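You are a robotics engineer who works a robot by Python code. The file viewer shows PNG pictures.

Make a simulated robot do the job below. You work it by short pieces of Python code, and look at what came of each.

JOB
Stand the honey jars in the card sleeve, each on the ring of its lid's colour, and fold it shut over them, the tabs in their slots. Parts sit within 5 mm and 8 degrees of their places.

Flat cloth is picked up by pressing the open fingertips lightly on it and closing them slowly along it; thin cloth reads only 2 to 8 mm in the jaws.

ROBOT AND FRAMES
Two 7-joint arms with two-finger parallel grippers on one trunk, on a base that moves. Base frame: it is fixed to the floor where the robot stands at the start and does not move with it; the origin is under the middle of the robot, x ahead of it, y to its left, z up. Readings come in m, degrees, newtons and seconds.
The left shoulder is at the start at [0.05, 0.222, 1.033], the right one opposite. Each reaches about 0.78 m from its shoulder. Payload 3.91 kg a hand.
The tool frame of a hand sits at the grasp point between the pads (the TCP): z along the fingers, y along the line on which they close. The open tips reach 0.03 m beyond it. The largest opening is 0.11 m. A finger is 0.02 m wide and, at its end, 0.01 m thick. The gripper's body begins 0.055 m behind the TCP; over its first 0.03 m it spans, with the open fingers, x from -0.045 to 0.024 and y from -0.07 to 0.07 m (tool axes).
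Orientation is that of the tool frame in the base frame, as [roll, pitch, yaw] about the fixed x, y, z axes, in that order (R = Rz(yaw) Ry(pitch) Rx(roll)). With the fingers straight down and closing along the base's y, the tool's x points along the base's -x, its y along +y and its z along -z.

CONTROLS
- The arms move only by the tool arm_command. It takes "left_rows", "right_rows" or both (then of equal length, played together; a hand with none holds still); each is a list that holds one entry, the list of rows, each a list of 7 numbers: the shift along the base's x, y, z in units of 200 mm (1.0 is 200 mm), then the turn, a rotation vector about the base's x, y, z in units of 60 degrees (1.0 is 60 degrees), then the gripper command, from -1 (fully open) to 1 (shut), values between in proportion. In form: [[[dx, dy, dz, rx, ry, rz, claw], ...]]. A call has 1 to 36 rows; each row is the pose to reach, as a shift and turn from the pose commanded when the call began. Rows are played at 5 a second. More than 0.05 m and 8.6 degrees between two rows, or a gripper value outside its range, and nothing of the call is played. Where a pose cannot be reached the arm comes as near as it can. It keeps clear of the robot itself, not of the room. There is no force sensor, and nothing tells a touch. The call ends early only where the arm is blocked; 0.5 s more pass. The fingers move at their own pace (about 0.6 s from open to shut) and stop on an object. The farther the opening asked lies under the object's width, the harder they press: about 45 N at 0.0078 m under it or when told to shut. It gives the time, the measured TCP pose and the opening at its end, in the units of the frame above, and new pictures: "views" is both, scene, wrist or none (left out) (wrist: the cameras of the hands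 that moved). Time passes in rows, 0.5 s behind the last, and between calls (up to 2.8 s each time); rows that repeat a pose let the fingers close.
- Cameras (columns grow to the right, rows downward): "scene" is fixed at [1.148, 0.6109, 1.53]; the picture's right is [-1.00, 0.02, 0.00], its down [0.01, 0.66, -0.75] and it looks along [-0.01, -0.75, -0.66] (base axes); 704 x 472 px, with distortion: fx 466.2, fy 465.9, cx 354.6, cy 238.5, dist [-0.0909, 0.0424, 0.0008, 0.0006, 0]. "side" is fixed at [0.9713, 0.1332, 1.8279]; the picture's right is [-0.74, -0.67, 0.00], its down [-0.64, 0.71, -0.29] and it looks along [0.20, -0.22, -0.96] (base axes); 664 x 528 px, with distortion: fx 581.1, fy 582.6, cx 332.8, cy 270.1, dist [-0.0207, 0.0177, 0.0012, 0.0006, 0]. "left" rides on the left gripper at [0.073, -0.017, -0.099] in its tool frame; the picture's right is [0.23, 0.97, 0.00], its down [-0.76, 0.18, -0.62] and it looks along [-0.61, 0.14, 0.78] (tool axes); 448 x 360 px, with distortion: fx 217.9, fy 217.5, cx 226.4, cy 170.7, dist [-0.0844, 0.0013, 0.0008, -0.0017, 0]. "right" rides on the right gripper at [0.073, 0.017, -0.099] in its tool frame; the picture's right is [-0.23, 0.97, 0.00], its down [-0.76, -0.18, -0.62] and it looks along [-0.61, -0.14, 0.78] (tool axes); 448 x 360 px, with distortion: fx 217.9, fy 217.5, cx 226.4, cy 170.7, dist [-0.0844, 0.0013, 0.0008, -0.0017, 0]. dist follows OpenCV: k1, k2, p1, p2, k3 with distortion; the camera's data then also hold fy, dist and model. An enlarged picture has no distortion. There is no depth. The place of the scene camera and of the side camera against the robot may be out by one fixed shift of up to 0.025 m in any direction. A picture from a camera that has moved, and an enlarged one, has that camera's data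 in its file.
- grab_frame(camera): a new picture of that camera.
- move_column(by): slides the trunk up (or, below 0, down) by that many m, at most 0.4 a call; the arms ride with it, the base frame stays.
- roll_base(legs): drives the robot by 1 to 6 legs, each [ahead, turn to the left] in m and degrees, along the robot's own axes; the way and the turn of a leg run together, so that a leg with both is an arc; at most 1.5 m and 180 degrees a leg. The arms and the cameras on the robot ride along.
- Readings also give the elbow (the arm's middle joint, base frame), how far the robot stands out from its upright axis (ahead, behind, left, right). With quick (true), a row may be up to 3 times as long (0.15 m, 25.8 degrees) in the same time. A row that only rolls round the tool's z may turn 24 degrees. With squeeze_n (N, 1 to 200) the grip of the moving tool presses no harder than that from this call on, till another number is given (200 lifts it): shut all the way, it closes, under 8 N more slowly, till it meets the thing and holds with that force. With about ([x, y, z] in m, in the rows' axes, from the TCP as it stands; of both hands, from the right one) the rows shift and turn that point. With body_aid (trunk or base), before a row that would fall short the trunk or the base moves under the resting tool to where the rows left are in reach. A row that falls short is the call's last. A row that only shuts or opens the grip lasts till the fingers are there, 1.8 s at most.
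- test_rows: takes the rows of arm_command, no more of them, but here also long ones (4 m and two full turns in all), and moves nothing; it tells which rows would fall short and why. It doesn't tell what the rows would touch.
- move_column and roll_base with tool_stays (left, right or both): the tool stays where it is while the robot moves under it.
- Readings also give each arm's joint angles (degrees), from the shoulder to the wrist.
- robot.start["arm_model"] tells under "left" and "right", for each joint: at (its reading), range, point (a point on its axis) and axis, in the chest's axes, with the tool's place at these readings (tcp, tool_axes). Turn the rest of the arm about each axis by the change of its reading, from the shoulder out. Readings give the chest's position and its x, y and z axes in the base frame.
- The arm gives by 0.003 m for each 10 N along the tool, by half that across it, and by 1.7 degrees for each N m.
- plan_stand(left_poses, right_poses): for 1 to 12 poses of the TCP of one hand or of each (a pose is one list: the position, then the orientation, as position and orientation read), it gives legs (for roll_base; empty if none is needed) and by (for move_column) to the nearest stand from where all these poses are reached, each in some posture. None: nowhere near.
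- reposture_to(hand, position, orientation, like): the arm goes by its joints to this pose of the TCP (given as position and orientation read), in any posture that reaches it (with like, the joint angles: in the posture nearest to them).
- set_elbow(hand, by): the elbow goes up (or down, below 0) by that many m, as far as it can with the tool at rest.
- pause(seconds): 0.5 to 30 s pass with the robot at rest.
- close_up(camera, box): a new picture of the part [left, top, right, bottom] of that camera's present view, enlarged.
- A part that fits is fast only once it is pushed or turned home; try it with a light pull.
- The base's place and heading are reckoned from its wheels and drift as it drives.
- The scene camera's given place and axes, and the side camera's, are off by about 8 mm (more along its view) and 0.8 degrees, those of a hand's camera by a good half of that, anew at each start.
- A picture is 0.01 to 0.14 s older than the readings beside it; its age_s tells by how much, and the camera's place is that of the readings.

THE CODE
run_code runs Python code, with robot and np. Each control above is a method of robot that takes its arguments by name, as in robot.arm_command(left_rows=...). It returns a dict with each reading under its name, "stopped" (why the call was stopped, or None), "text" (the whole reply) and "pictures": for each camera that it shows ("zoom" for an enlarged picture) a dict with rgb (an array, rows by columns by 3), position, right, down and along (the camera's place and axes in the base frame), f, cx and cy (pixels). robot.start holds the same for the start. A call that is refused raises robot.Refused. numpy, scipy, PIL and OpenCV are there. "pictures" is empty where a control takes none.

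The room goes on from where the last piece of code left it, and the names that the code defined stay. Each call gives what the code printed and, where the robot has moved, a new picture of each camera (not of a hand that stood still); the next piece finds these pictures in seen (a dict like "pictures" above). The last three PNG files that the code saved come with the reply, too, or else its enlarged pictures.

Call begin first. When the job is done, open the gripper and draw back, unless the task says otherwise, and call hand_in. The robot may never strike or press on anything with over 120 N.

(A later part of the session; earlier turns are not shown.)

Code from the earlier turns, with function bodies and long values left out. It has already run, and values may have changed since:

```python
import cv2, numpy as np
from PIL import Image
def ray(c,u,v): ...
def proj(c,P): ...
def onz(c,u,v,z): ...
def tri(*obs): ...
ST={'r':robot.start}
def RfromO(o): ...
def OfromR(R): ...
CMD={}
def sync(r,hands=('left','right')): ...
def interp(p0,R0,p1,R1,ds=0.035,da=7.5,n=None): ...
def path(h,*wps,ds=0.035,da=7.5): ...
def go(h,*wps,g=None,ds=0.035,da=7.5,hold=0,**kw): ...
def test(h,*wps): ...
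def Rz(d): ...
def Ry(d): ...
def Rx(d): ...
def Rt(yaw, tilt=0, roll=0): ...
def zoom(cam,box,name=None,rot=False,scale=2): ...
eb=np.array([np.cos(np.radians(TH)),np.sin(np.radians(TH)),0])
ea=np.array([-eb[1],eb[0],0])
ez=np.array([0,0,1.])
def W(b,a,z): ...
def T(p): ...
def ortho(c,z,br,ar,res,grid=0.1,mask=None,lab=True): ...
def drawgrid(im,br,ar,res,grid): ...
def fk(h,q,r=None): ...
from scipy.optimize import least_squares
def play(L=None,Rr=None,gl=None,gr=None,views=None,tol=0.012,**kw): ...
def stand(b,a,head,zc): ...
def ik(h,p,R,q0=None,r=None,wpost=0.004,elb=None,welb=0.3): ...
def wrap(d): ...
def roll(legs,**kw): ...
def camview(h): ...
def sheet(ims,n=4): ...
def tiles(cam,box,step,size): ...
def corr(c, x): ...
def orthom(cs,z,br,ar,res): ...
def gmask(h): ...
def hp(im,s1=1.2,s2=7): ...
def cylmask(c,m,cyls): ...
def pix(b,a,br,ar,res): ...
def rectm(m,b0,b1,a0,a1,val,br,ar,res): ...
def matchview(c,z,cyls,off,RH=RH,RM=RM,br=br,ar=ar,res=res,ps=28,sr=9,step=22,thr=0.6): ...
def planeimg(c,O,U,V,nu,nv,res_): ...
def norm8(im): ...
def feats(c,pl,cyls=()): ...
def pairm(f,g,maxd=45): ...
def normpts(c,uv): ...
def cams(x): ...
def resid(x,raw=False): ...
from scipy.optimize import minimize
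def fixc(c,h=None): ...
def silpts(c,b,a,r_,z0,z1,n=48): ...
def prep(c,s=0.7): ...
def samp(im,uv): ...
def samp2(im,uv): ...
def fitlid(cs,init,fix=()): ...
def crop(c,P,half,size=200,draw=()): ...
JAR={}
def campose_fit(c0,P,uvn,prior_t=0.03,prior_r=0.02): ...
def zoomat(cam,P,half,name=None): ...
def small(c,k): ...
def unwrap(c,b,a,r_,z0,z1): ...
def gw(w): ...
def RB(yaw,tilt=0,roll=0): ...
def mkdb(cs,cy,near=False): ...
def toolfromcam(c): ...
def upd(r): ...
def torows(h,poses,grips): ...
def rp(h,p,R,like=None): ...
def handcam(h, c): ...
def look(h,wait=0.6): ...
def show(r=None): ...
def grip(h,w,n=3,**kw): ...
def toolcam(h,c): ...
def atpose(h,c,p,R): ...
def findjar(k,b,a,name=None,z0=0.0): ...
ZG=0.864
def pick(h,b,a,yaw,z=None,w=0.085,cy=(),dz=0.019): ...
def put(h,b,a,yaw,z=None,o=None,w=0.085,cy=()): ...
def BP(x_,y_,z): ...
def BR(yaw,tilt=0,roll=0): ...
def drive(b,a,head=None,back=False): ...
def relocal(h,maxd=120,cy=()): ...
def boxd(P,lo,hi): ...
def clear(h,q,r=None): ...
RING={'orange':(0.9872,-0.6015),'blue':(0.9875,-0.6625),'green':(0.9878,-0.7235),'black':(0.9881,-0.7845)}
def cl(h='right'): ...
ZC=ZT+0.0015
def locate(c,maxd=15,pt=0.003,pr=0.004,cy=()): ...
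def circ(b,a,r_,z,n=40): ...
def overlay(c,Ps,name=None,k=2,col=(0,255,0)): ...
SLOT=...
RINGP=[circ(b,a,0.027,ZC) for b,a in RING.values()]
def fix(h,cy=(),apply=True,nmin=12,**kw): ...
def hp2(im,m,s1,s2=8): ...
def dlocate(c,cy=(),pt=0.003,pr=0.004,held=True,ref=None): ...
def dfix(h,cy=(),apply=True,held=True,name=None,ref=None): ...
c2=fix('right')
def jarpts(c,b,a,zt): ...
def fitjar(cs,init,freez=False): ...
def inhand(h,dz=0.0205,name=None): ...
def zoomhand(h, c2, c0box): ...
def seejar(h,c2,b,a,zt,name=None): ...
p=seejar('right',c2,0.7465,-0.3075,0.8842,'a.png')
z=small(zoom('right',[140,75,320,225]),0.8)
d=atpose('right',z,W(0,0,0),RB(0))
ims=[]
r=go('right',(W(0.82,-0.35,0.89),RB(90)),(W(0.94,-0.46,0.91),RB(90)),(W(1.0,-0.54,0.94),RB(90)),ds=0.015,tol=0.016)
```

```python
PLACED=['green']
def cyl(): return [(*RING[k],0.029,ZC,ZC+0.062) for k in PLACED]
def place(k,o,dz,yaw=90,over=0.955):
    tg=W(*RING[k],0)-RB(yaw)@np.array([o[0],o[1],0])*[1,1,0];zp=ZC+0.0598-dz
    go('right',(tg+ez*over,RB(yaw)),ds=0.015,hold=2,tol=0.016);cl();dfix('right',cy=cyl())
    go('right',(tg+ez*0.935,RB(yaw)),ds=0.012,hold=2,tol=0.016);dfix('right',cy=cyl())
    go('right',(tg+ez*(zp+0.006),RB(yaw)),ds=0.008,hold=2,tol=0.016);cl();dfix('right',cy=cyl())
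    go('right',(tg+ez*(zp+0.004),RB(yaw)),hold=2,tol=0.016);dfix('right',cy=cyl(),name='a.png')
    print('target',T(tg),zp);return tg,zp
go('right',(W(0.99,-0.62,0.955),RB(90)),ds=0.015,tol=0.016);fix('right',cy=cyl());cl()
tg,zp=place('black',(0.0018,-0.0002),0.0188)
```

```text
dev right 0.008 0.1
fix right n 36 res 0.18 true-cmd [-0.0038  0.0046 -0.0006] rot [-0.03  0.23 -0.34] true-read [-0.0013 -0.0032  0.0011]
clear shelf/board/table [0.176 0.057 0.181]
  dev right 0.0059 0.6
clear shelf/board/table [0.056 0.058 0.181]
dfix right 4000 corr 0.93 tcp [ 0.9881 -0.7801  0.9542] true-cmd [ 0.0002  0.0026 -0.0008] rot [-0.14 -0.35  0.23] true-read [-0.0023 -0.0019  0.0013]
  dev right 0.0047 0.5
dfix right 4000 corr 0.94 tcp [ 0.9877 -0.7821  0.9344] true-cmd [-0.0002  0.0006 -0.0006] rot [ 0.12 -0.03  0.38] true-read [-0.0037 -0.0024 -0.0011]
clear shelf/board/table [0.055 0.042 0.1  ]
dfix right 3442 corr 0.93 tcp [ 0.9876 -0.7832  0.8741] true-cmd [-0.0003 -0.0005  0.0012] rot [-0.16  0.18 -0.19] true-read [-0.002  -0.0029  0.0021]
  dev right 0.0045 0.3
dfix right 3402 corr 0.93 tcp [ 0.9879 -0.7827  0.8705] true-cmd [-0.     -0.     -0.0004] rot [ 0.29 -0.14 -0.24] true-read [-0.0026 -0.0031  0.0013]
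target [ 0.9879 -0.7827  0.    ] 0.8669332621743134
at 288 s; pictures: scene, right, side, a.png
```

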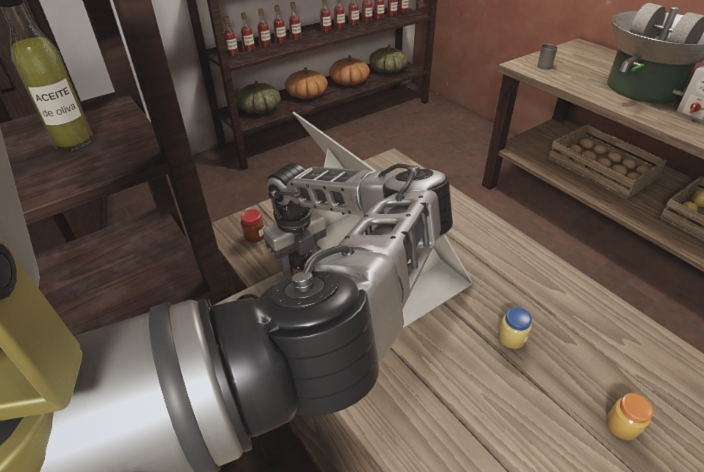

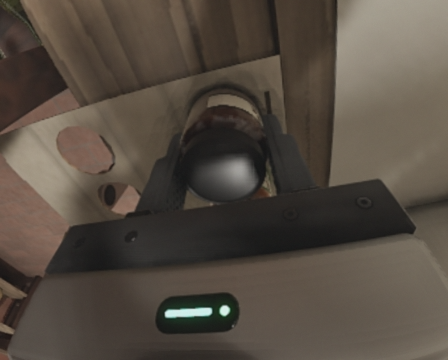

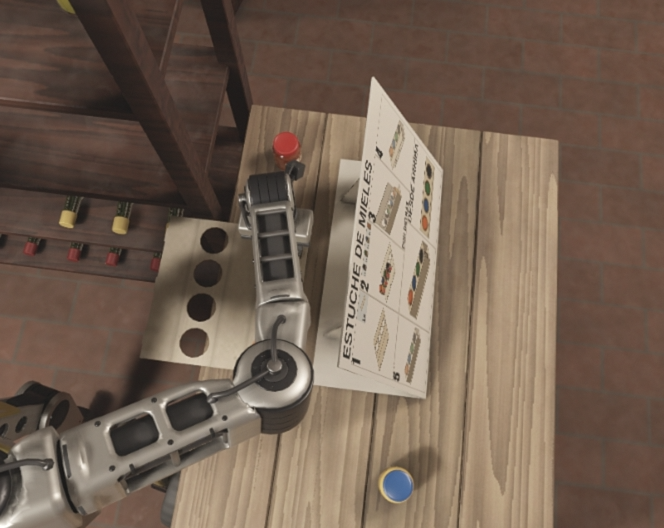

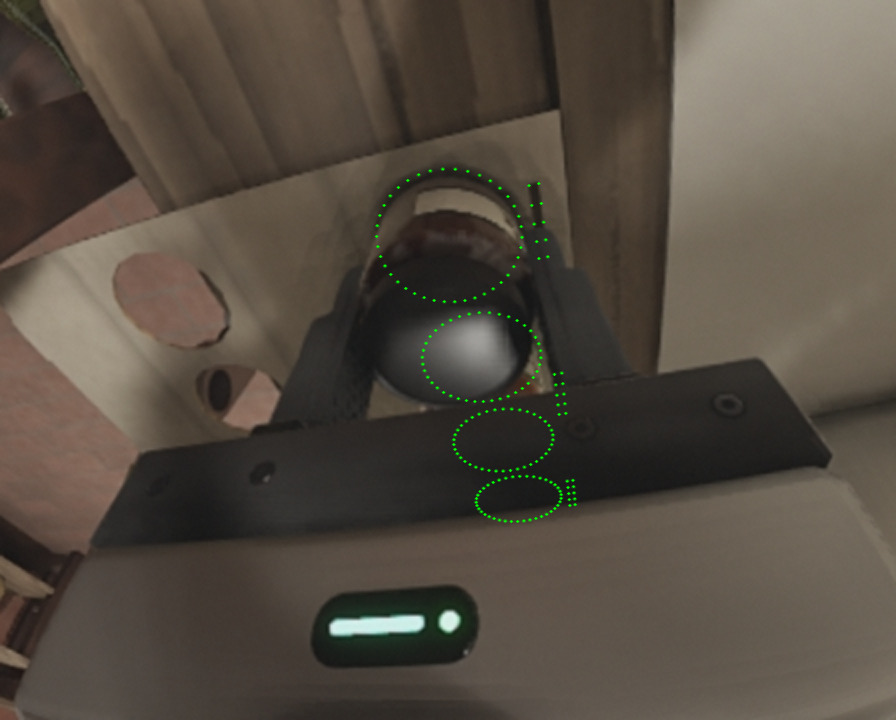

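```python
def release(k,tg,zp):
    go('right',(tg+ez*(zp-0.0008),None),ds=0.002,hold=2,tol=0.016);dfix('right',cy=cyl(),apply=False)
    grip('right',0.075,n=3,tol=0.016)
    go('right',(tg+ez*0.95,None),ds=0.02,hold=1,tol=0.016);cl();PLACED.append(k)
    c2=dfix('right',cy=cyl(),held=False)
    p=seejar('right',c2,*RING[k],ZC+0.0598,'b.png');print(k,'off by',p[:2]-RING[k])
release('black',tg,zp)
go('right',(W(1.0,-0.62,0.98),RB(90)),(W(0.98,-0.52,0.98),None),(W(0.92,-0.43,0.98),None),ds=0.02,tol=0.016);cl()
for p in [(0.7544,-0.4218,0.96),(0.7544,-0.4218,0.864)]:
    q,e,ea_,pts=ik('right',W(*p),RB(90));print(q.round(),round(e,4),T(pts[3]),clear('right',q))
go('right',(W(0.80,-0.40,0.97),None),(W(0.7544,-0.4218,0.95),None),ds=0.02,hold=1,tol=0.016);cl()
c2=fix('right');p=seejar('right',c2,0.7544,-0.4218,0.8842,'a.png');print(p);show()
```

```text
dfix right 3310 corr 0.93 tcp [ 0.9875 -0.7827  0.8663] true-cmd [-0.0004  0.      0.0001] rot [-0.01  0.07  0.05] true-read [-0.0002 -0.0019  0.0014]
width 0.0754
  dev right 0.0043 0.3
clear shelf/board/table [0.055 0.061 0.177]
dfix right 4000 corr 0.91 tcp [ 0.9874 -0.7829  0.9491] true-cmd [-0.0005 -0.0002 -0.0009] rot [0.07 0.17 0.07] true-read [-0.0029 -0.0026  0.0014]
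black off by [-0.0012 -0.0001]
  dev right 0.003 0.2
clear shelf/board/table [0.361 0.039 0.208]
[ 26. 116. -72.  92. -61.  49. -42.] 0.0 [ 0.9184 -0.2669  1.3303] [0.406 0.095 0.188]
[  7. 104. -67.  83. -56.  36. -45.] 0.0 [ 0.8928 -0.3079  1.2804] [0.406 0.054 0.092]
  dev right 0.0034 0.2
clear shelf/board/table [0.406 0.091 0.178]
fix right n 331 res 0.28 true-cmd [ 0.0032 -0.0048  0.0024] rot [-0.07  0.03 -0.19] true-read [ 0.0006 -0.0066  0.0016]
[ 0.754  -0.4209  0.8842]
t 300.4 base(b,a) [ 1.4095 -0.3592] head -101.4 chest z 1.226 out [0.293, 0.293, 0.549, 0.687]
left [ 1.8107 -0.6433  1.1015] [180.    0.1 138.2] w 0.1095 q [114.8, 117.9, -90.5, 130.9, -84.6, 113.7, -106.2] elb [ 1.906 -0.399  1.173]
right [ 0.757  -0.4201  0.9508] [179.8  -0.1 -90.1] w 0.0754 q [76.6, 113.7, -99.4, 91.8, -85.1, 68.1, -34.5] elb [ 0.926 -0.209  1.249]
at 300 s; pictures: scene, right, side, b.png, a.png
```

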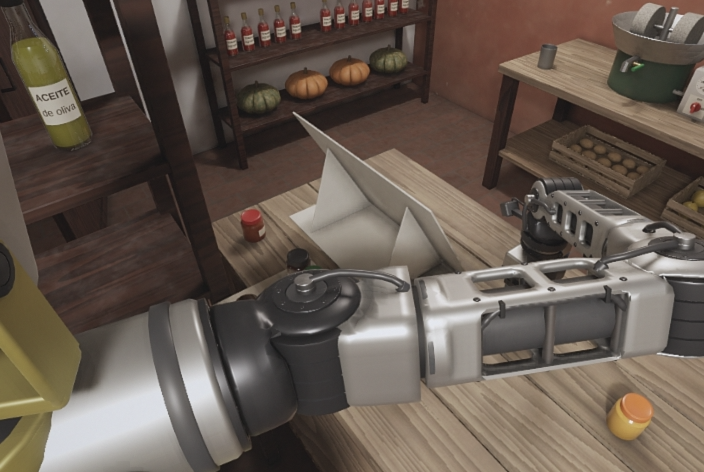

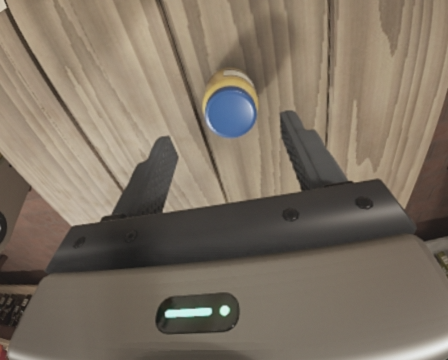

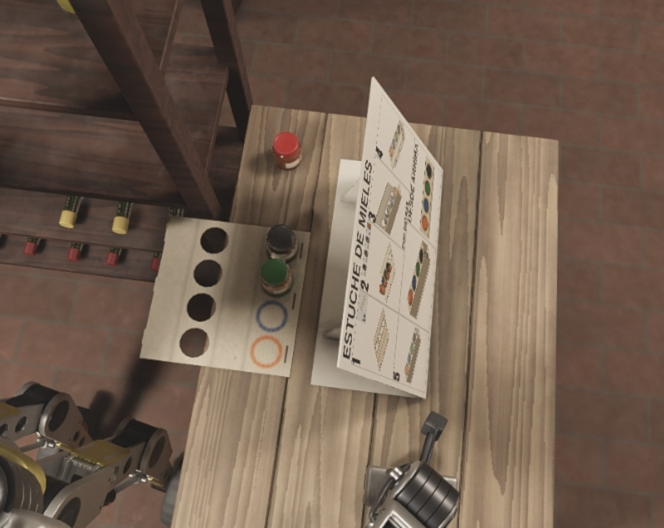

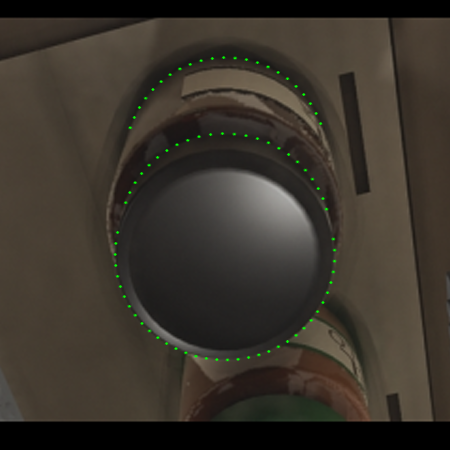

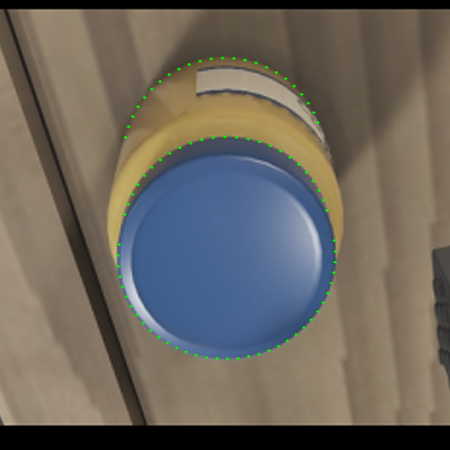

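```python
def take(p):
    go('right',(W(p[0],p[1],0.92),RB(90)),ds=0.015,hold=1,tol=0.016);fix('right')
    go('right',(W(p[0],p[1],ZG),RB(90)),ds=0.012,hold=2,tol=0.016);cl();c2=fix('right',apply=False);dz=0.8842-toolfromcam(c2)[0][2]
    r=grip('right',0,n=6,tol=0.016);assert 0.046<r['right_gripper_width']<0.054
    r=go('right',(W(p[0],p[1],ZG+0.02),None),ds=0.005,hold=2,tol=0.016);print(r['right_gripper_width'],dz)
    assert 0.046<r['right_gripper_width']<0.054
    return inhand('right',dz,name='b.png'),dz
o,dz=take((0.7543,-0.4214))
r=go('right',(W(0.85,-0.40,0.90),RB(90)),(W(0.94,-0.46,0.92),RB(90)),(W(1.0,-0.54,0.95),RB(90)),ds=0.015,tol=0.016);cl();print(r['right_gripper_width'])
fix('right',cy=cyl());o=inhand('right',dz,name='b.png')
for p in [(*RING['blue'],0.866),(*RING['orange'],0.866)]:
    q,e,ea_,pts=ik('right',W(*p),RB(90),elb=ST['r']['right_elbow']-0.05*ez,welb=0.2);print(q.round(),round(e,4),T(pts[3]),clear('right',q))
```

```text
dev right 0.0066 0.4
fix right n 257 res 0.29 true-cmd [0.0009 0.001  0.0008] rot [-0.05  0.05  0.39] true-read [ 0.0012 -0.0056  0.0017]
  dev right 0.0067 0.1
clear shelf/board/table [0.407 0.059 0.089]
fix right n 66 res 0.22 true-cmd [-0.0004 -0.0012 -0.    ] rot [-0.13  0.06 -0.12] true-read [ 0.0028 -0.0062  0.0027]
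  dev right 0.0065 0.2
width 0.0505
  dev right 0.0069 0.2
0.0505 0.020216819320767798
jar in tool (fixed z) [-0.0014 -0.0001] free [-0.001   0.0001 -0.0211]
  dev right 0.0068 0.1
clear shelf/board/table [0.233 0.068 0.174]
0.0505
fix right n 101 res 0.22 true-cmd [-0.0031  0.001  -0.0019] rot [-0.14  0.01 -0.1 ] true-read [-0.0012 -0.0052  0.0019]
jar in tool (fixed z) [-0.0015 -0.0001] free [-0.001   0.     -0.0213]
[  49.   69.  -72.  104. -109.   73.   24.] 0.0001 [ 0.8943 -0.4041  1.1457] [0.144 0.027 0.094]
[  30.   78.  -58.  115. -112.   70.   26.] 0.0 [ 0.8878 -0.3517  1.1616] [0.184 0.042 0.094]
at 313 s; pictures: scene, right, side, b.png
```

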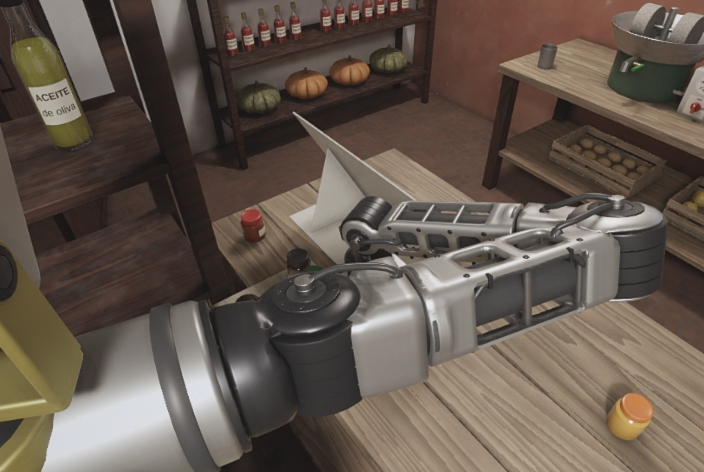

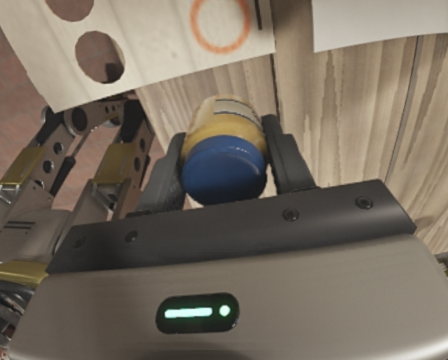

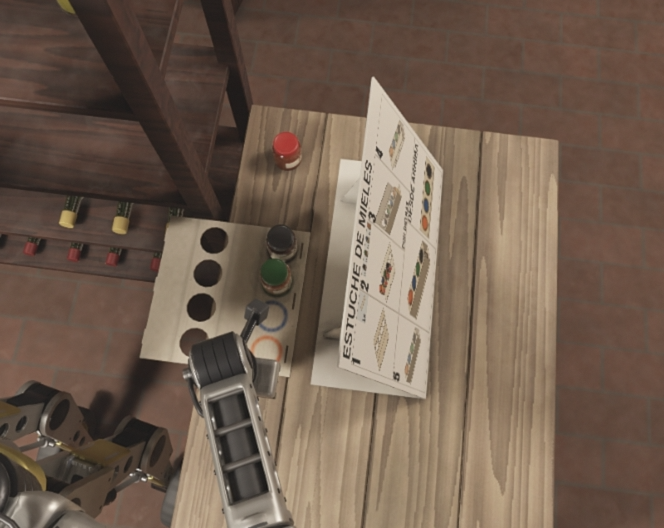

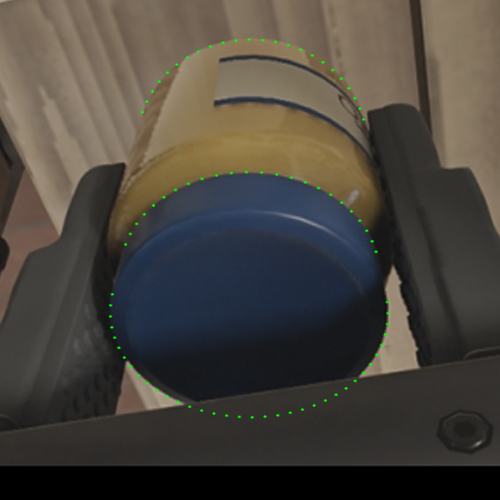

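```python
tg,zp=place('blue',(-0.0011,0.0),0.021,over=0.945)
release('blue',tg,zp)
go('right',(W(0.99,-0.53,0.98),None),(W(0.92,-0.43,0.98),None),ds=0.02,tol=0.016);cl()
print(test('right',(W(0.80,-0.27,0.97),None),(W(0.7505,-0.198,0.95),None),(W(0.7505,-0.198,0.864),None)))
```

```text
dev right 0.005 0.1
clear shelf/board/table [0.144 0.061 0.173]
dfix right 4000 corr 0.89 tcp [ 0.9872 -0.6621  0.9416] true-cmd [-0.0003  0.0015 -0.0034] rot [-0.11  0.12 -0.3 ] true-read [-0.0026 -0.0031 -0.0037]
  dev right 0.003 0.6
dfix right 3733 corr 0.89 tcp [ 0.9871 -0.6627  0.9337] true-cmd [-0.0004  0.0009 -0.0013] rot [ 0.29 -0.19  0.35] true-read [-0.0024 -0.0006 -0.003 ]
  dev right 0.0051 0.1
clear shelf/board/table [0.143 0.034 0.102]
dfix right 1787 corr 0.88 tcp [ 0.9875 -0.6622  0.8708] true-cmd [0.     0.0014 0.0001] rot [-0.03  0.06 -0.19] true-read [-0.0022 -0.0022 -0.0028]
  dev right 0.0038 0.1
dfix right 1816 corr 0.88 tcp [ 0.9873 -0.6644  0.8693] true-cmd [-0.0002 -0.0008  0.0005] rot [-0.15  0.1  -0.15] true-read [-0.0025 -0.001  -0.0026]
target [ 0.9875 -0.6636  0.    ] 0.8647332621743135
  dev right 0.0036 0.1
dfix right 1224 corr 0.87 tcp [ 0.9881 -0.6619  0.8654] true-cmd [0.0006 0.0017 0.0015] rot [ 0.19 -0.13 -0.04] true-read [-0.0023  0.0001 -0.0003]
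  dev right 0.0038 0.1
width 0.0745
  dev right 0.0039 0.1
clear shelf/board/table [0.142 0.058 0.18 ]
dfix right 4000 corr 0.89 tcp [ 0.9882 -0.6643  0.9519] true-cmd [ 0.0007 -0.0007  0.0019] rot [ 0.12 -0.14  0.03] true-read [-0.0017 -0.0025 -0.0001]
blue off by [ 0.0002 -0.0011]
clear shelf/board/table [0.363 0.038 0.209]
every row is in reach
at 329 s; pictures: scene, right, side, a.png, b.png
```

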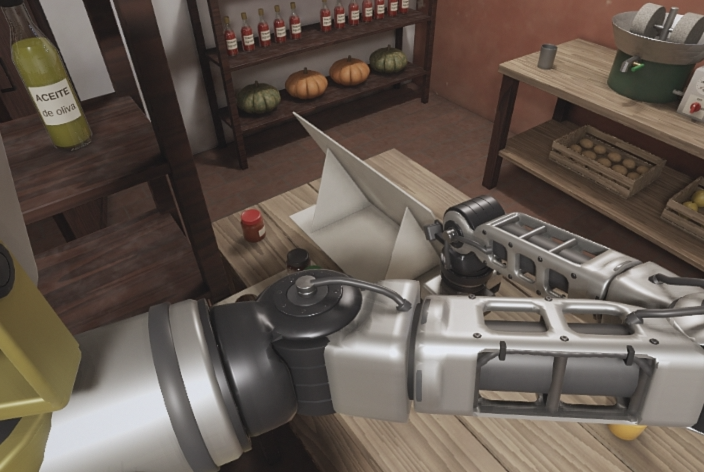

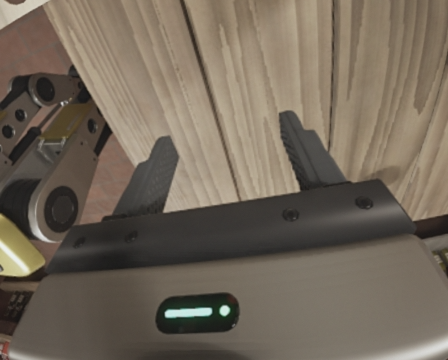

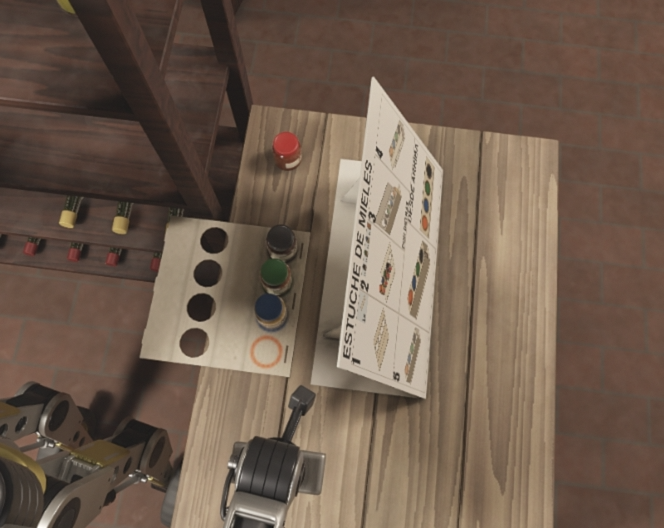

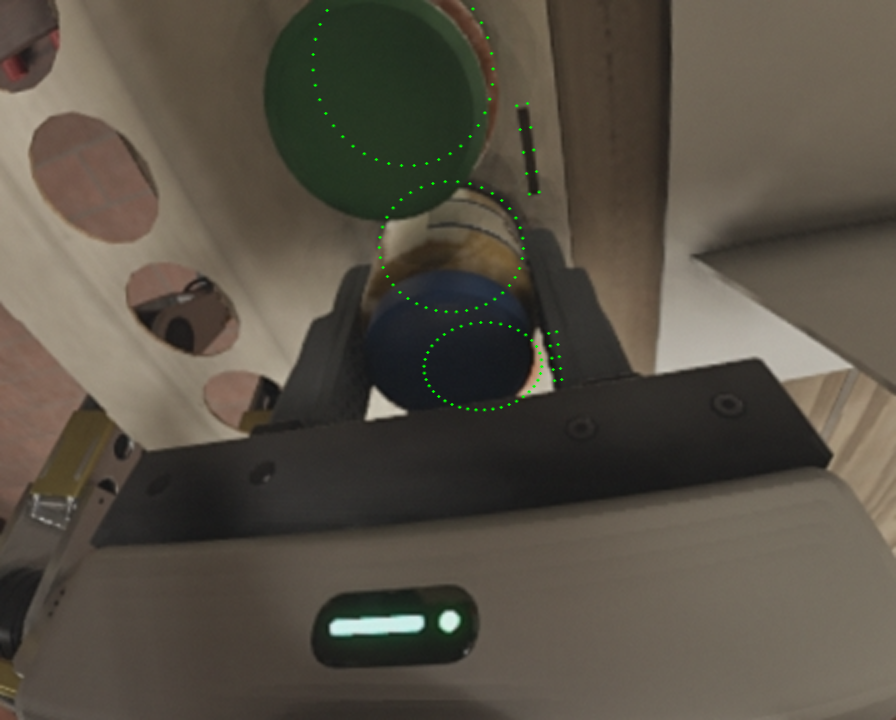

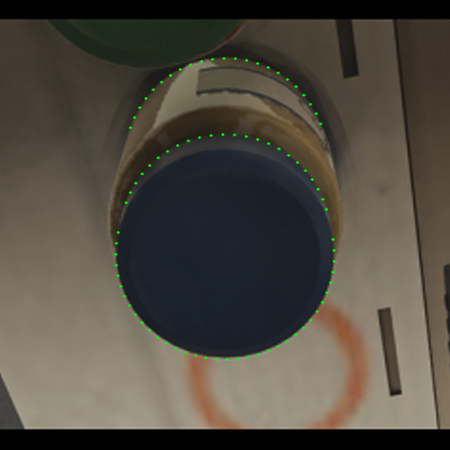

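```python
fix('right')
go('right',(W(0.80,-0.27,0.97),RB(90)),(W(0.7505,-0.198,0.95),None),ds=0.02,hold=1,tol=0.016);cl()
c2=fix('right');p=seejar('right',c2,0.749,-0.199,0.8842,'a.png');print(p);show()
```

```text
fix right n 362 res 0.25 true-cmd [ 0.0009 -0.0045  0.0024] rot [ 0.08 -0.12 -0.08] true-read [-0.0008 -0.0064  0.0021]
  dev right 0.0086 0.4
clear shelf/board/table [0.405 0.278 0.176]
fix right n 134 res 0.26 true-cmd [ 0.0031 -0.0006 -0.    ] rot [-0.34 -0.14  0.36] true-read [ 0.0009 -0.0085  0.0021]
[ 0.7445 -0.2002  0.8842]
t 334.1 base(b,a) [ 1.4095 -0.3592] head -101.4 chest z 1.226 out [0.293, 0.293, 0.549, 0.738]
left [ 1.8107 -0.6433  1.1015] [180.    0.1 138.2] w 0.1095 q [114.2, 117.9, -90.2, 130.9, -84.5, 113.3, -106.3] elb [ 1.907 -0.399  1.177]
right [ 0.7527 -0.1901  0.9479] [-179.9    0.1  -89.6] w 0.0745 q [87.7, 138.4, -107.6, 80.8, -85.0, 71.6, -70.5] elb [ 1.017 -0.115  1.229]
at 334 s; pictures: scene, right, side, a.png
```

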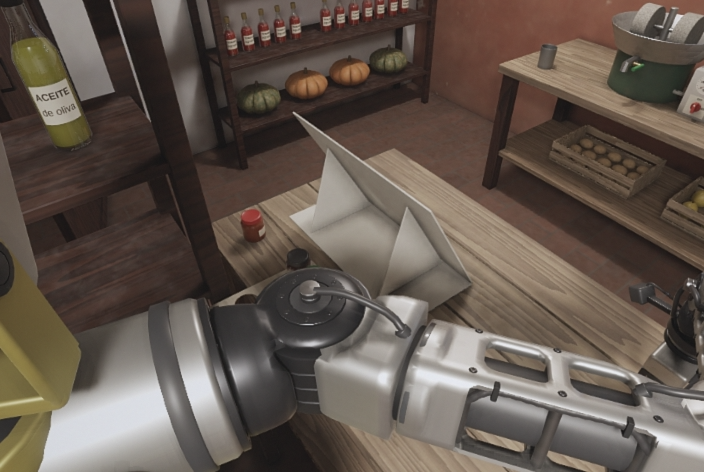

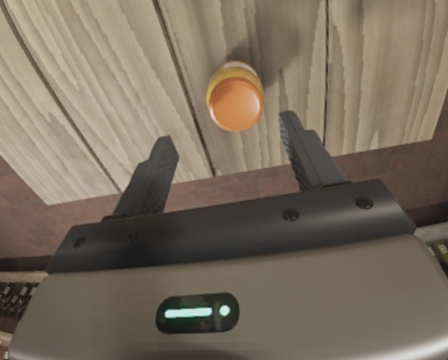

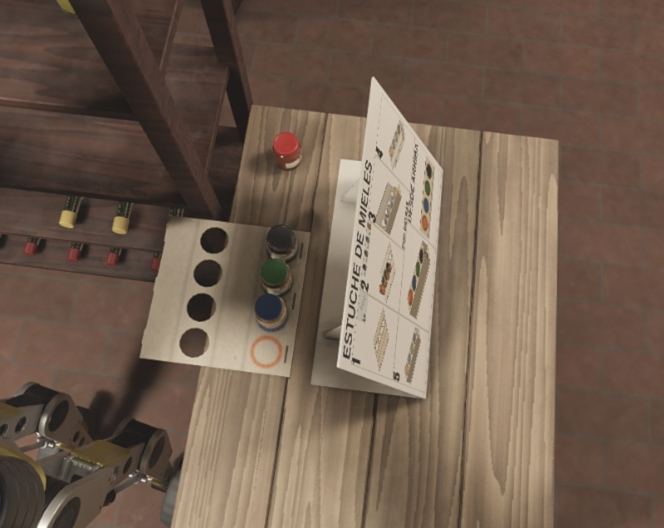

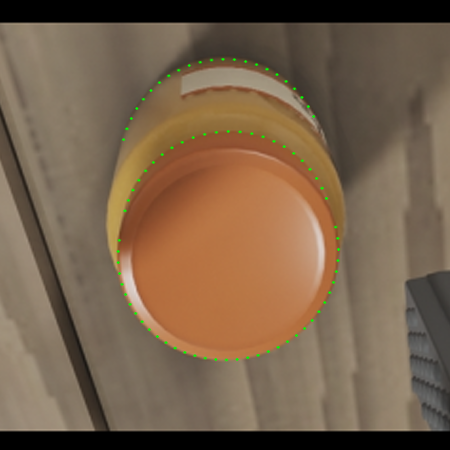

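```python
o,dz=take(p)
r=go('right',(W(0.85,-0.36,0.90),RB(90)),(W(0.94,-0.46,0.92),RB(90)),(W(0.99,-0.53,0.92),RB(90)),ds=0.015,hold=1,tol=0.016);cl();print(r['right_gripper_width'])
fix('right',cy=cyl());o=inhand('right',dz,name='b.png')
tg=W(*RING['orange'],0)-RB(90)@np.array([o[0],o[1],0])*[1,1,0];zp=ZC+0.0598+o[2];print(T(tg),zp)
go('right',(W(0.987,-0.575,0.89),RB(90)),ds=0.01,hold=2,tol=0.016);cl();fix('right',cy=cyl());dfix('right',cy=cyl(),apply=False)
go('right',(tg+ez*(zp+0.006),RB(90)),ds=0.008,hold=2,tol=0.016);cl();fix('right',cy=cyl(),apply=False);dfix('right',cy=cyl(),apply=False,name='a.png')
```

```text
dev right 0.0096 0.3
fix right n 113 res 0.22 true-cmd [-0.0008 -0.0007  0.0002] rot [ 0.06  0.14 -0.15] true-read [ 0.0018 -0.0094  0.0015]
  dev right 0.0091 0.4
clear shelf/board/table [0.406 0.265 0.089]
fix right n 32 res 0.27 true-cmd [ 0.0003 -0.0008  0.0008] rot [ 0.13  0.2  -0.14] true-read [ 0.0019 -0.0092  0.0022]
  dev right 0.0089 0.2
width 0.0502
  dev right 0.009 0.3
0.0502 0.019415221149246764
jar in tool (fixed z) [-0.0004  0.0001] free [-0.      0.0003 -0.0202]
  dev right 0.0082 0.2
clear shelf/board/table [0.247 0.076 0.145]
0.0502
fix right n 91 res 0.2 true-cmd [-0.0041  0.003   0.0004] rot [-0.01 -0.12 -0.1 ] true-read [-0.0023 -0.0051  0.002 ]
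jar in tool (fixed z) [-0.0005  0.0001] free [-0.0002  0.0001 -0.0199]
[ 0.9873 -0.6017  0.    ] 0.8658224352710968
  dev right 0.0069 0.1
clear shelf/board/table [0.207 0.057 0.114]
fix right n 18 res 0.26 true-cmd [-0.0003  0.0018 -0.0016] rot [ 0.13 -0.08 -0.08] true-read [-0.0031 -0.0041  0.0003]
dfix right 509 corr 0.38 tcp [ 0.9875 -0.5662  0.8877] true-cmd [ 0.0009  0.007  -0.0007] rot [ 0.05 -0.07  0.  ] true-read [-0.0022  0.003  -0.0005]
  dev right 0.0062 0.5
clear shelf/board/table [0.183 0.047 0.098]
no fix
dfix right 1547 corr 0.8 tcp [ 0.9884 -0.5963  0.8678] true-cmd [ 0.001   0.0055 -0.004 ] rot [-0.23  0.1   0.28] true-read [-0.002   0.     -0.0038]
at 353 s; pictures: scene, right, side, b.png, a.png
```

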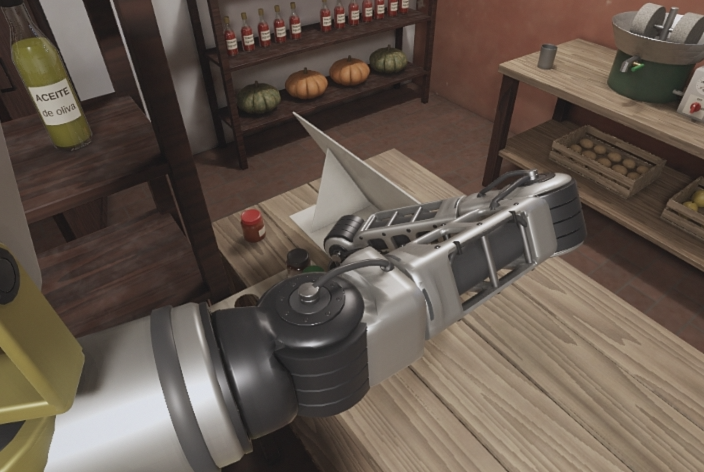

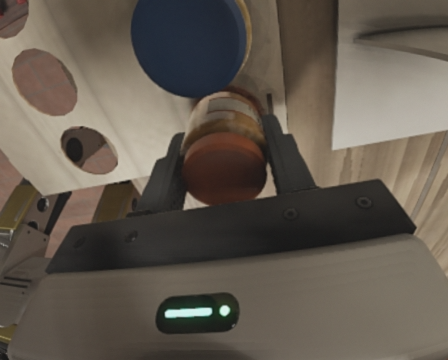

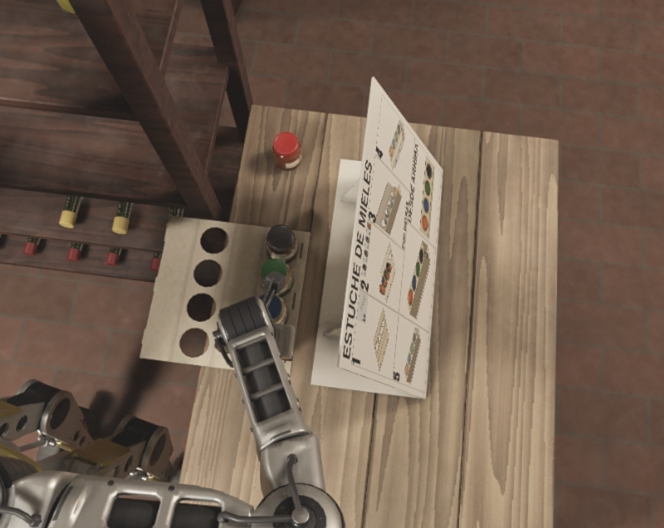

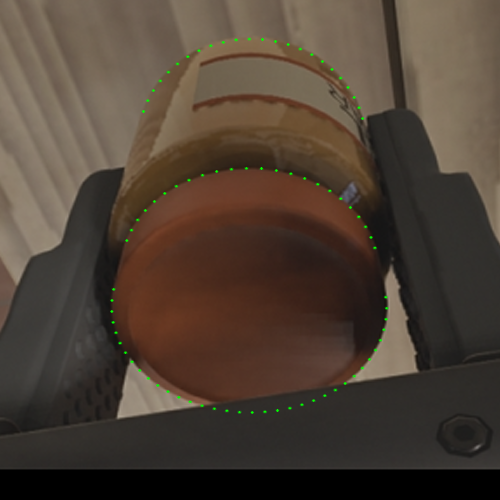

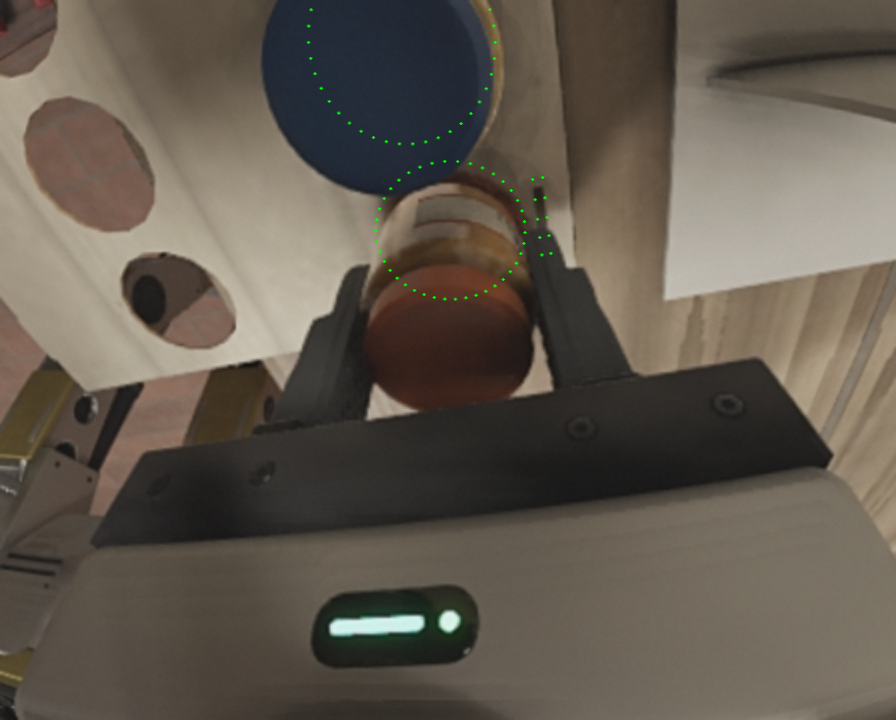

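```python
def seg(p,q,n): 
    P=np.linspace(p,q,n);return P,np.tile((np.array(q)-p)/np.linalg.norm(np.array(q)-p),(n,1))
def circ2(b,a,r_,z,n=32):
    t=np.linspace(0,2*np.pi,n,endpoint=False);return circ(b,a,r_,z,n),-np.sin(t)[:,None]*eb+np.cos(t)[:,None]*ea
EM=[circ2(b+0.1226,a,0.025,ZC) for b,a in RING.values()]+[seg(W(0.9428,-0.5645,ZC),W(0.9438,-0.8215,ZC),40),seg(W(0.9428,-0.5645,ZC),W(1.196,-0.5637,ZC),50),seg(W(0.9438,-0.8215,ZC),W(1.1965,-0.8208,ZC),50)]
EP=np.vstack([e[0] for e in EM]);ET=np.vstack([e[1] for e in EM])
def edgeloc(c,EP,ET,m,pt=0.004,pr=0.004,rng=(6,3,2)):
    im=prep(c,0.7);y=np.zeros(6)
    for sr in rng:
        c1=corr(c,y);Q=EP-c1['position'];dep=Q@c1['along'];ok=(dep>0)&(np.hypot(Q@c1['right'],Q@c1['down'])<1.4*dep)
        P=EP[ok];uv=proj(c1,P);tg_=proj(c1,P+ET[ok]*1e-4)-uv;nr=np.c_[tg_[:,1],-tg_[:,0]];nr/=np.linalg.norm(nr,axis=1)[:,None]
        ok=(samp(m,uv+nr*sr)>200)&(samp(m,uv-nr*sr)>200);P,uv,nr=P[ok],uv[ok],nr[ok]
        ds=np.arange(-sr,sr+.01,0.25);G=np.array([np.linalg.norm(samp2(im,uv+nr*(d+0.7))-samp2(im,uv+nr*(d-0.7)),axis=1) for d in ds])
        k=G.argmax(0);good=(G.max(0)>0.4)&(k>0)&(k<len(ds)-1);tu=(uv+nr*ds[k][:,None])[good];P,nr=P[good],nr[good]
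        def f(y_):
            e=((proj(corr(c,y_),P)-tu)*nr).sum(1)/0.6;return np.r_[e/(1+e**2)**0.35,y_[:3]/pt,y_[3:]/pr]
        s=least_squares(f,y,x_scale=0.002);y=s.x
    return corr(c,y),len(P),np.median(abs(s.fun[:-6]))*0.6
def efix(h,apply=True,held=True,name=None):
    c=look(h);c=atpose(h,c,*CMD[h]);m=cylmask(c,gmask(h),cyl())
    cv2.fillPoly(m,[np.array([(110,220),(150,105),(200,82),(255,82),(310,105),(350,200)])],0)
    c2,n,e=edgeloc(c,EP,ET,m);p,R=toolfromcam(c2)
    print('efix',n,round(e,2),'tcp',T(p),'true-cmd',T(p-CMD[h][0]),'true-read',T(p-ST['r'][h+'_position']))
    if apply: CMD[h]=(p,R)
    if name: overlay(c2,[EP]+SLOT+RINGP,name)
    return c2
c2=efix('right',apply=False,name='a.png');print(T(tg),zp)
```

```text
efix 80 0.25 tcp [ 0.9888 -0.6022  0.8734] true-cmd [ 0.0014 -0.0004  0.0016] true-read [-0.0016 -0.0059  0.0018]
[ 0.9873 -0.6017  0.    ] 0.8658224352710968
at 354 s; pictures: scene, side, a.png
```

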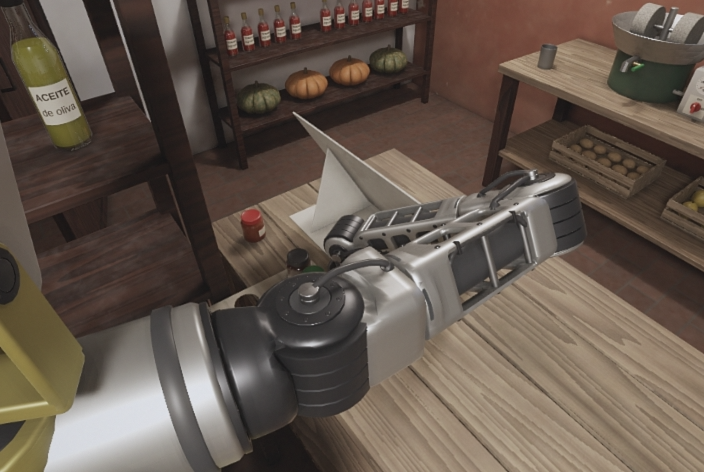

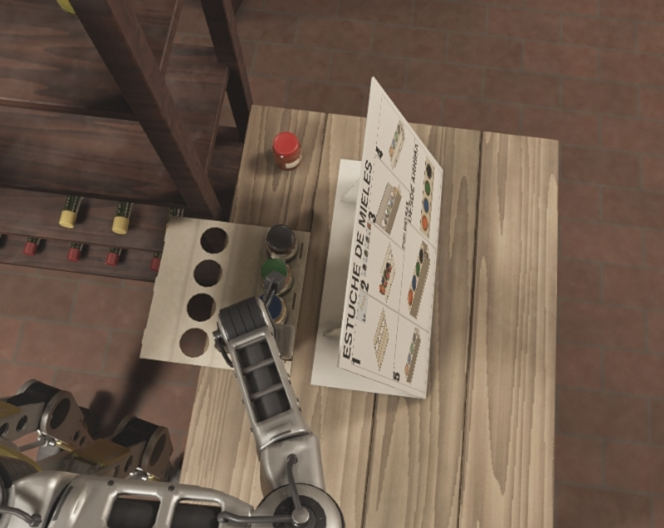

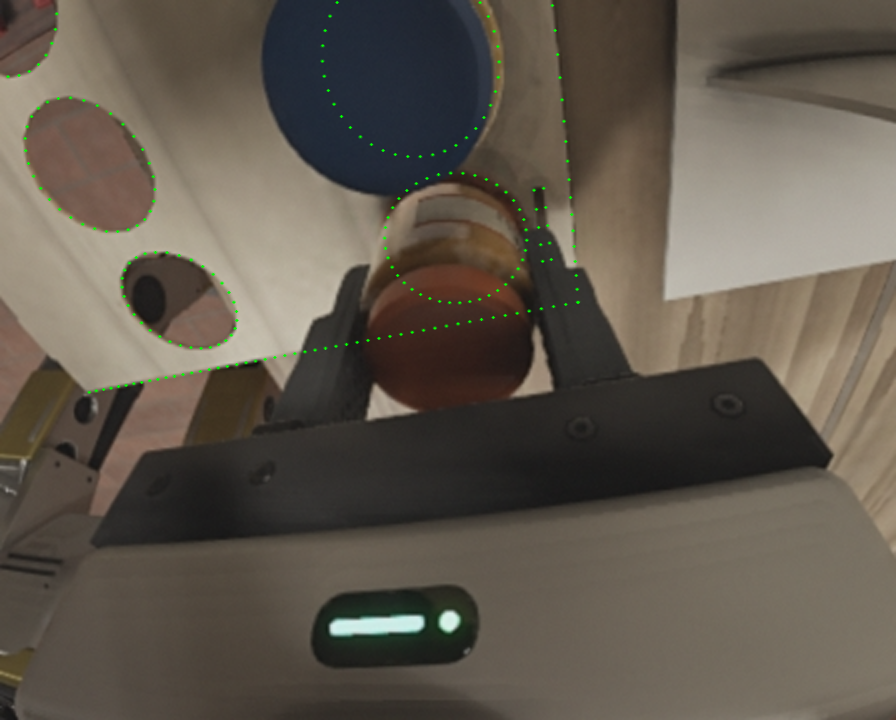

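```python
CMD['right']=toolfromcam(c2)
go('right',(tg+ez*(zp+0.003),RB(90)),hold=2,tol=0.016);efix('right')
go('right',(tg+ez*(zp-0.0007),RB(90)),ds=0.002,hold=2,tol=0.016);efix('right',apply=False)
grip('right',0.075,n=3,tol=0.016)
go('right',(tg+ez*0.96,None),ds=0.02,hold=1,tol=0.016);PLACED.append('orange')
go('right',(W(0.99,-0.53,0.99),None),(W(0.92,-0.42,1.0),None),ds=0.02,tol=0.016);cl()
def jars_side(name='a.png'):
    ims=[];out={}
    for k,(b,a) in RING.items():
        c=small(zoomat('side',W(b,a,0.86),0.06),0.4);p=fitjar([c],[b,a,ZC+0.0598]);out[k]=p;print(k,'off mm',((p[:2]-RING[k])*1000).round(1))
        c['rgb']=(255*(c['rgb']/255.)**0.7).astype('u1')
        ims.append(crop(c,W(b,a,0.86),0.045,380,[jarpts(c,*p)[0]]))
    Image.fromarray(np.hstack(ims)).save(name);return out
J1=jars_side()
```

```text
dev right 0.0071 0.4
efix 79 0.23 tcp [ 0.9879 -0.6021  0.8682] true-cmd [ 0.0006 -0.0004 -0.0006] true-read [-0.0019 -0.0069  0.0009]
  dev right 0.0055 0.5
efix 72 0.23 tcp [ 0.9871 -0.6019  0.8656] true-cmd [-0.0002 -0.0002  0.0004] true-read [-0.0025 -0.005   0.0015]
  dev right 0.0055 0.4
width 0.0752
  dev right 0.006 0.4
  dev right 0.0064 0.4
clear shelf/board/table [0.374 0.054 0.226]
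orange off mm [-0.3  0.2]
blue off mm [-0.2  2.5]
green off mm [ 0.2 -1.2]
black off mm [-1.1 -0.5]
at 362 s; pictures: scene, right, side, a.png
```

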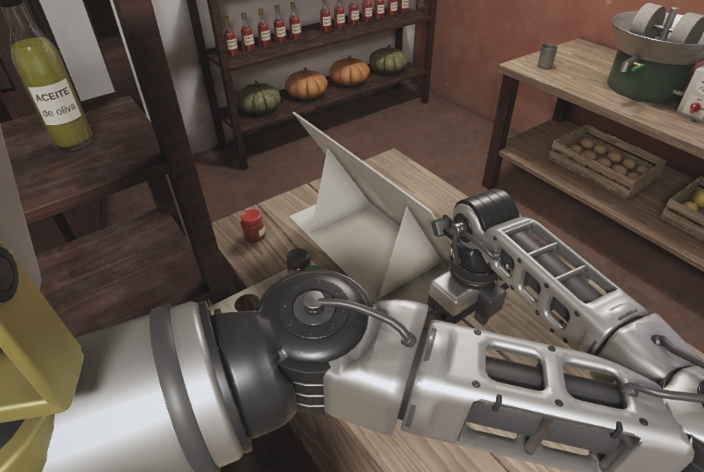

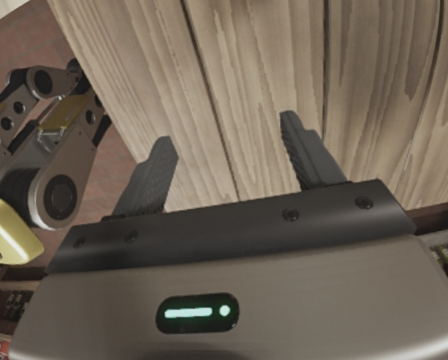

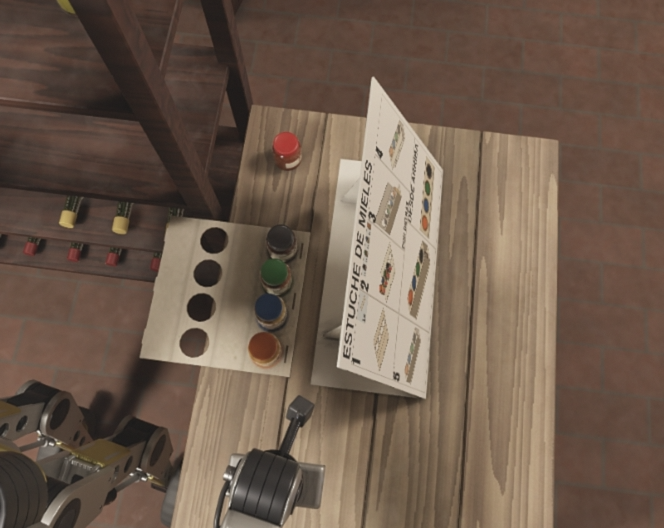

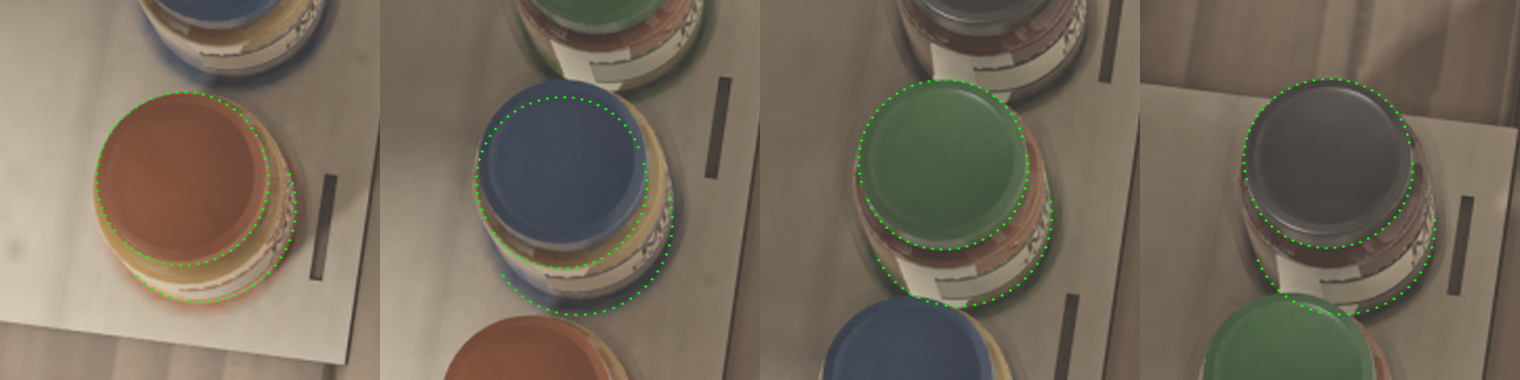

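```python
def jars_side(name='a.png',init=None):
    ims=[];out={}
    for k,(b,a) in RING.items():
        c=small(zoomat('side',W(b,a,0.86),0.06),0.5);i0=(init or {}).get(k,[b,a-0.001])
        p,_=fitlid([c],[i0[0],i0[1],0.022,ZC+0.0497,ZC+0.0598],fix=(2,3,4));out[k]=p;print(k,'off mm',((p[:2]-RING[k])*1000).round(1))
        c['rgb']=(255*(c['rgb']/255.)**0.7).astype('u1')
        ims.append(crop(c,W(b,a,0.86),0.045,380,[silpts(c,*p)[0]]))
    Image.fromarray(np.hstack(ims)).save(name);return out
J1=jars_side()
```

```text
orange off mm [-0.4  0.3]
blue off mm [ 0.  -2.2]
green off mm [ 0.1 -1.1]
black off mm [-1.  -0.4]
at 362 s; pictures: a.png
```

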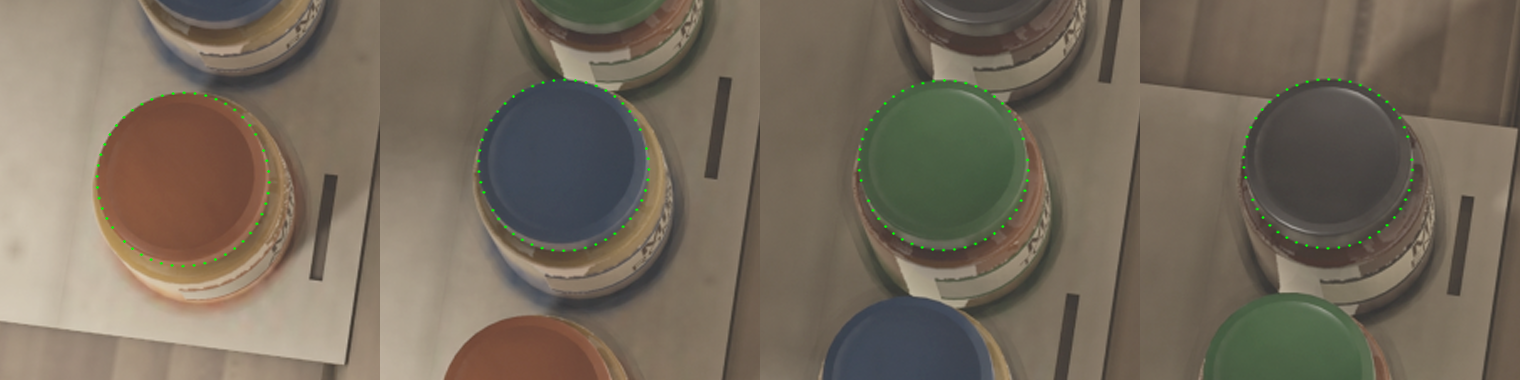

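```python
b,a=J1['blue'][:2]
go('right',(W(0.99,-0.53,0.99),RB(90)),(W(b,a,0.95),None),ds=0.02,hold=2,tol=0.016);efix('right')
go('right',(W(b,a,0.925),RB(90)),ds=0.012,hold=2,tol=0.016);efix('right')
go('right',(W(b,a,0.866),RB(90)),ds=0.012,hold=2,tol=0.016);efix('right');cl()
go('right',(W(b,a,0.866),RB(90)),hold=2,tol=0.016);efix('right',apply=False)
r=grip('right',0,n=6,tol=0.016)
go('right',(W(b,a,0.870),None),ds=0.002,hold=2,tol=0.016);o=inhand('right',0.0197,'b.png');efix('right')
tg=W(*RING['blue'],0)-RB(90)@np.array([o[0],o[1],0])*[1,1,0];zp=ZC+0.0598+o[2];print(T(tg),zp)
go('right',(tg+ez*(zp+0.003),RB(90)),hold=3,tol=0.016);efix('right',name='a.png')
```

```text
efix 85 0.2 tcp [ 0.9863 -0.6652  0.9492] true-cmd [-0.0013 -0.0005 -0.0008] true-read [-0.0021 -0.0031 -0.0006]
  dev right 0.0055 0.6
efix 82 0.23 tcp [ 0.9867 -0.6649  0.9258] true-cmd [-0.0009 -0.0002  0.0008] true-read [-0.0029 -0.0053  0.0012]
  dev right 0.0085 0.6
efix 67 0.24 tcp [ 0.988  -0.6643  0.8675] true-cmd [0.0005 0.0004 0.0015] true-read [-0.0031 -0.0072  0.0026]
clear shelf/board/table [0.142 0.036 0.093]
  dev right 0.005 0.6
efix 64 0.27 tcp [ 0.9874 -0.6651  0.8662] true-cmd [-0.0001 -0.0004  0.0002] true-read [-0.0017 -0.0045  0.0026]
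  dev right 0.005 0.5
width 0.0507
  dev right 0.0067 0.5
jar in tool (fixed z) [0.0008 0.0002] free [ 0.0005  0.0002 -0.019 ]
efix 68 0.26 tcp [ 0.9877 -0.6651  0.8689] true-cmd [ 0.0002 -0.0004 -0.0011] true-read [-0.0025 -0.0056  0.0018]
[ 0.9877 -0.662   0.    ] 0.8666878764739182
  dev right 0.0053 0.5
efix 69 0.23 tcp [ 0.988  -0.6623  0.87  ] true-cmd [ 0.0003 -0.0003  0.0003] true-read [-0.001  -0.0053  0.0017]
at 376 s; pictures: scene, right, side, b.png, a.png
```

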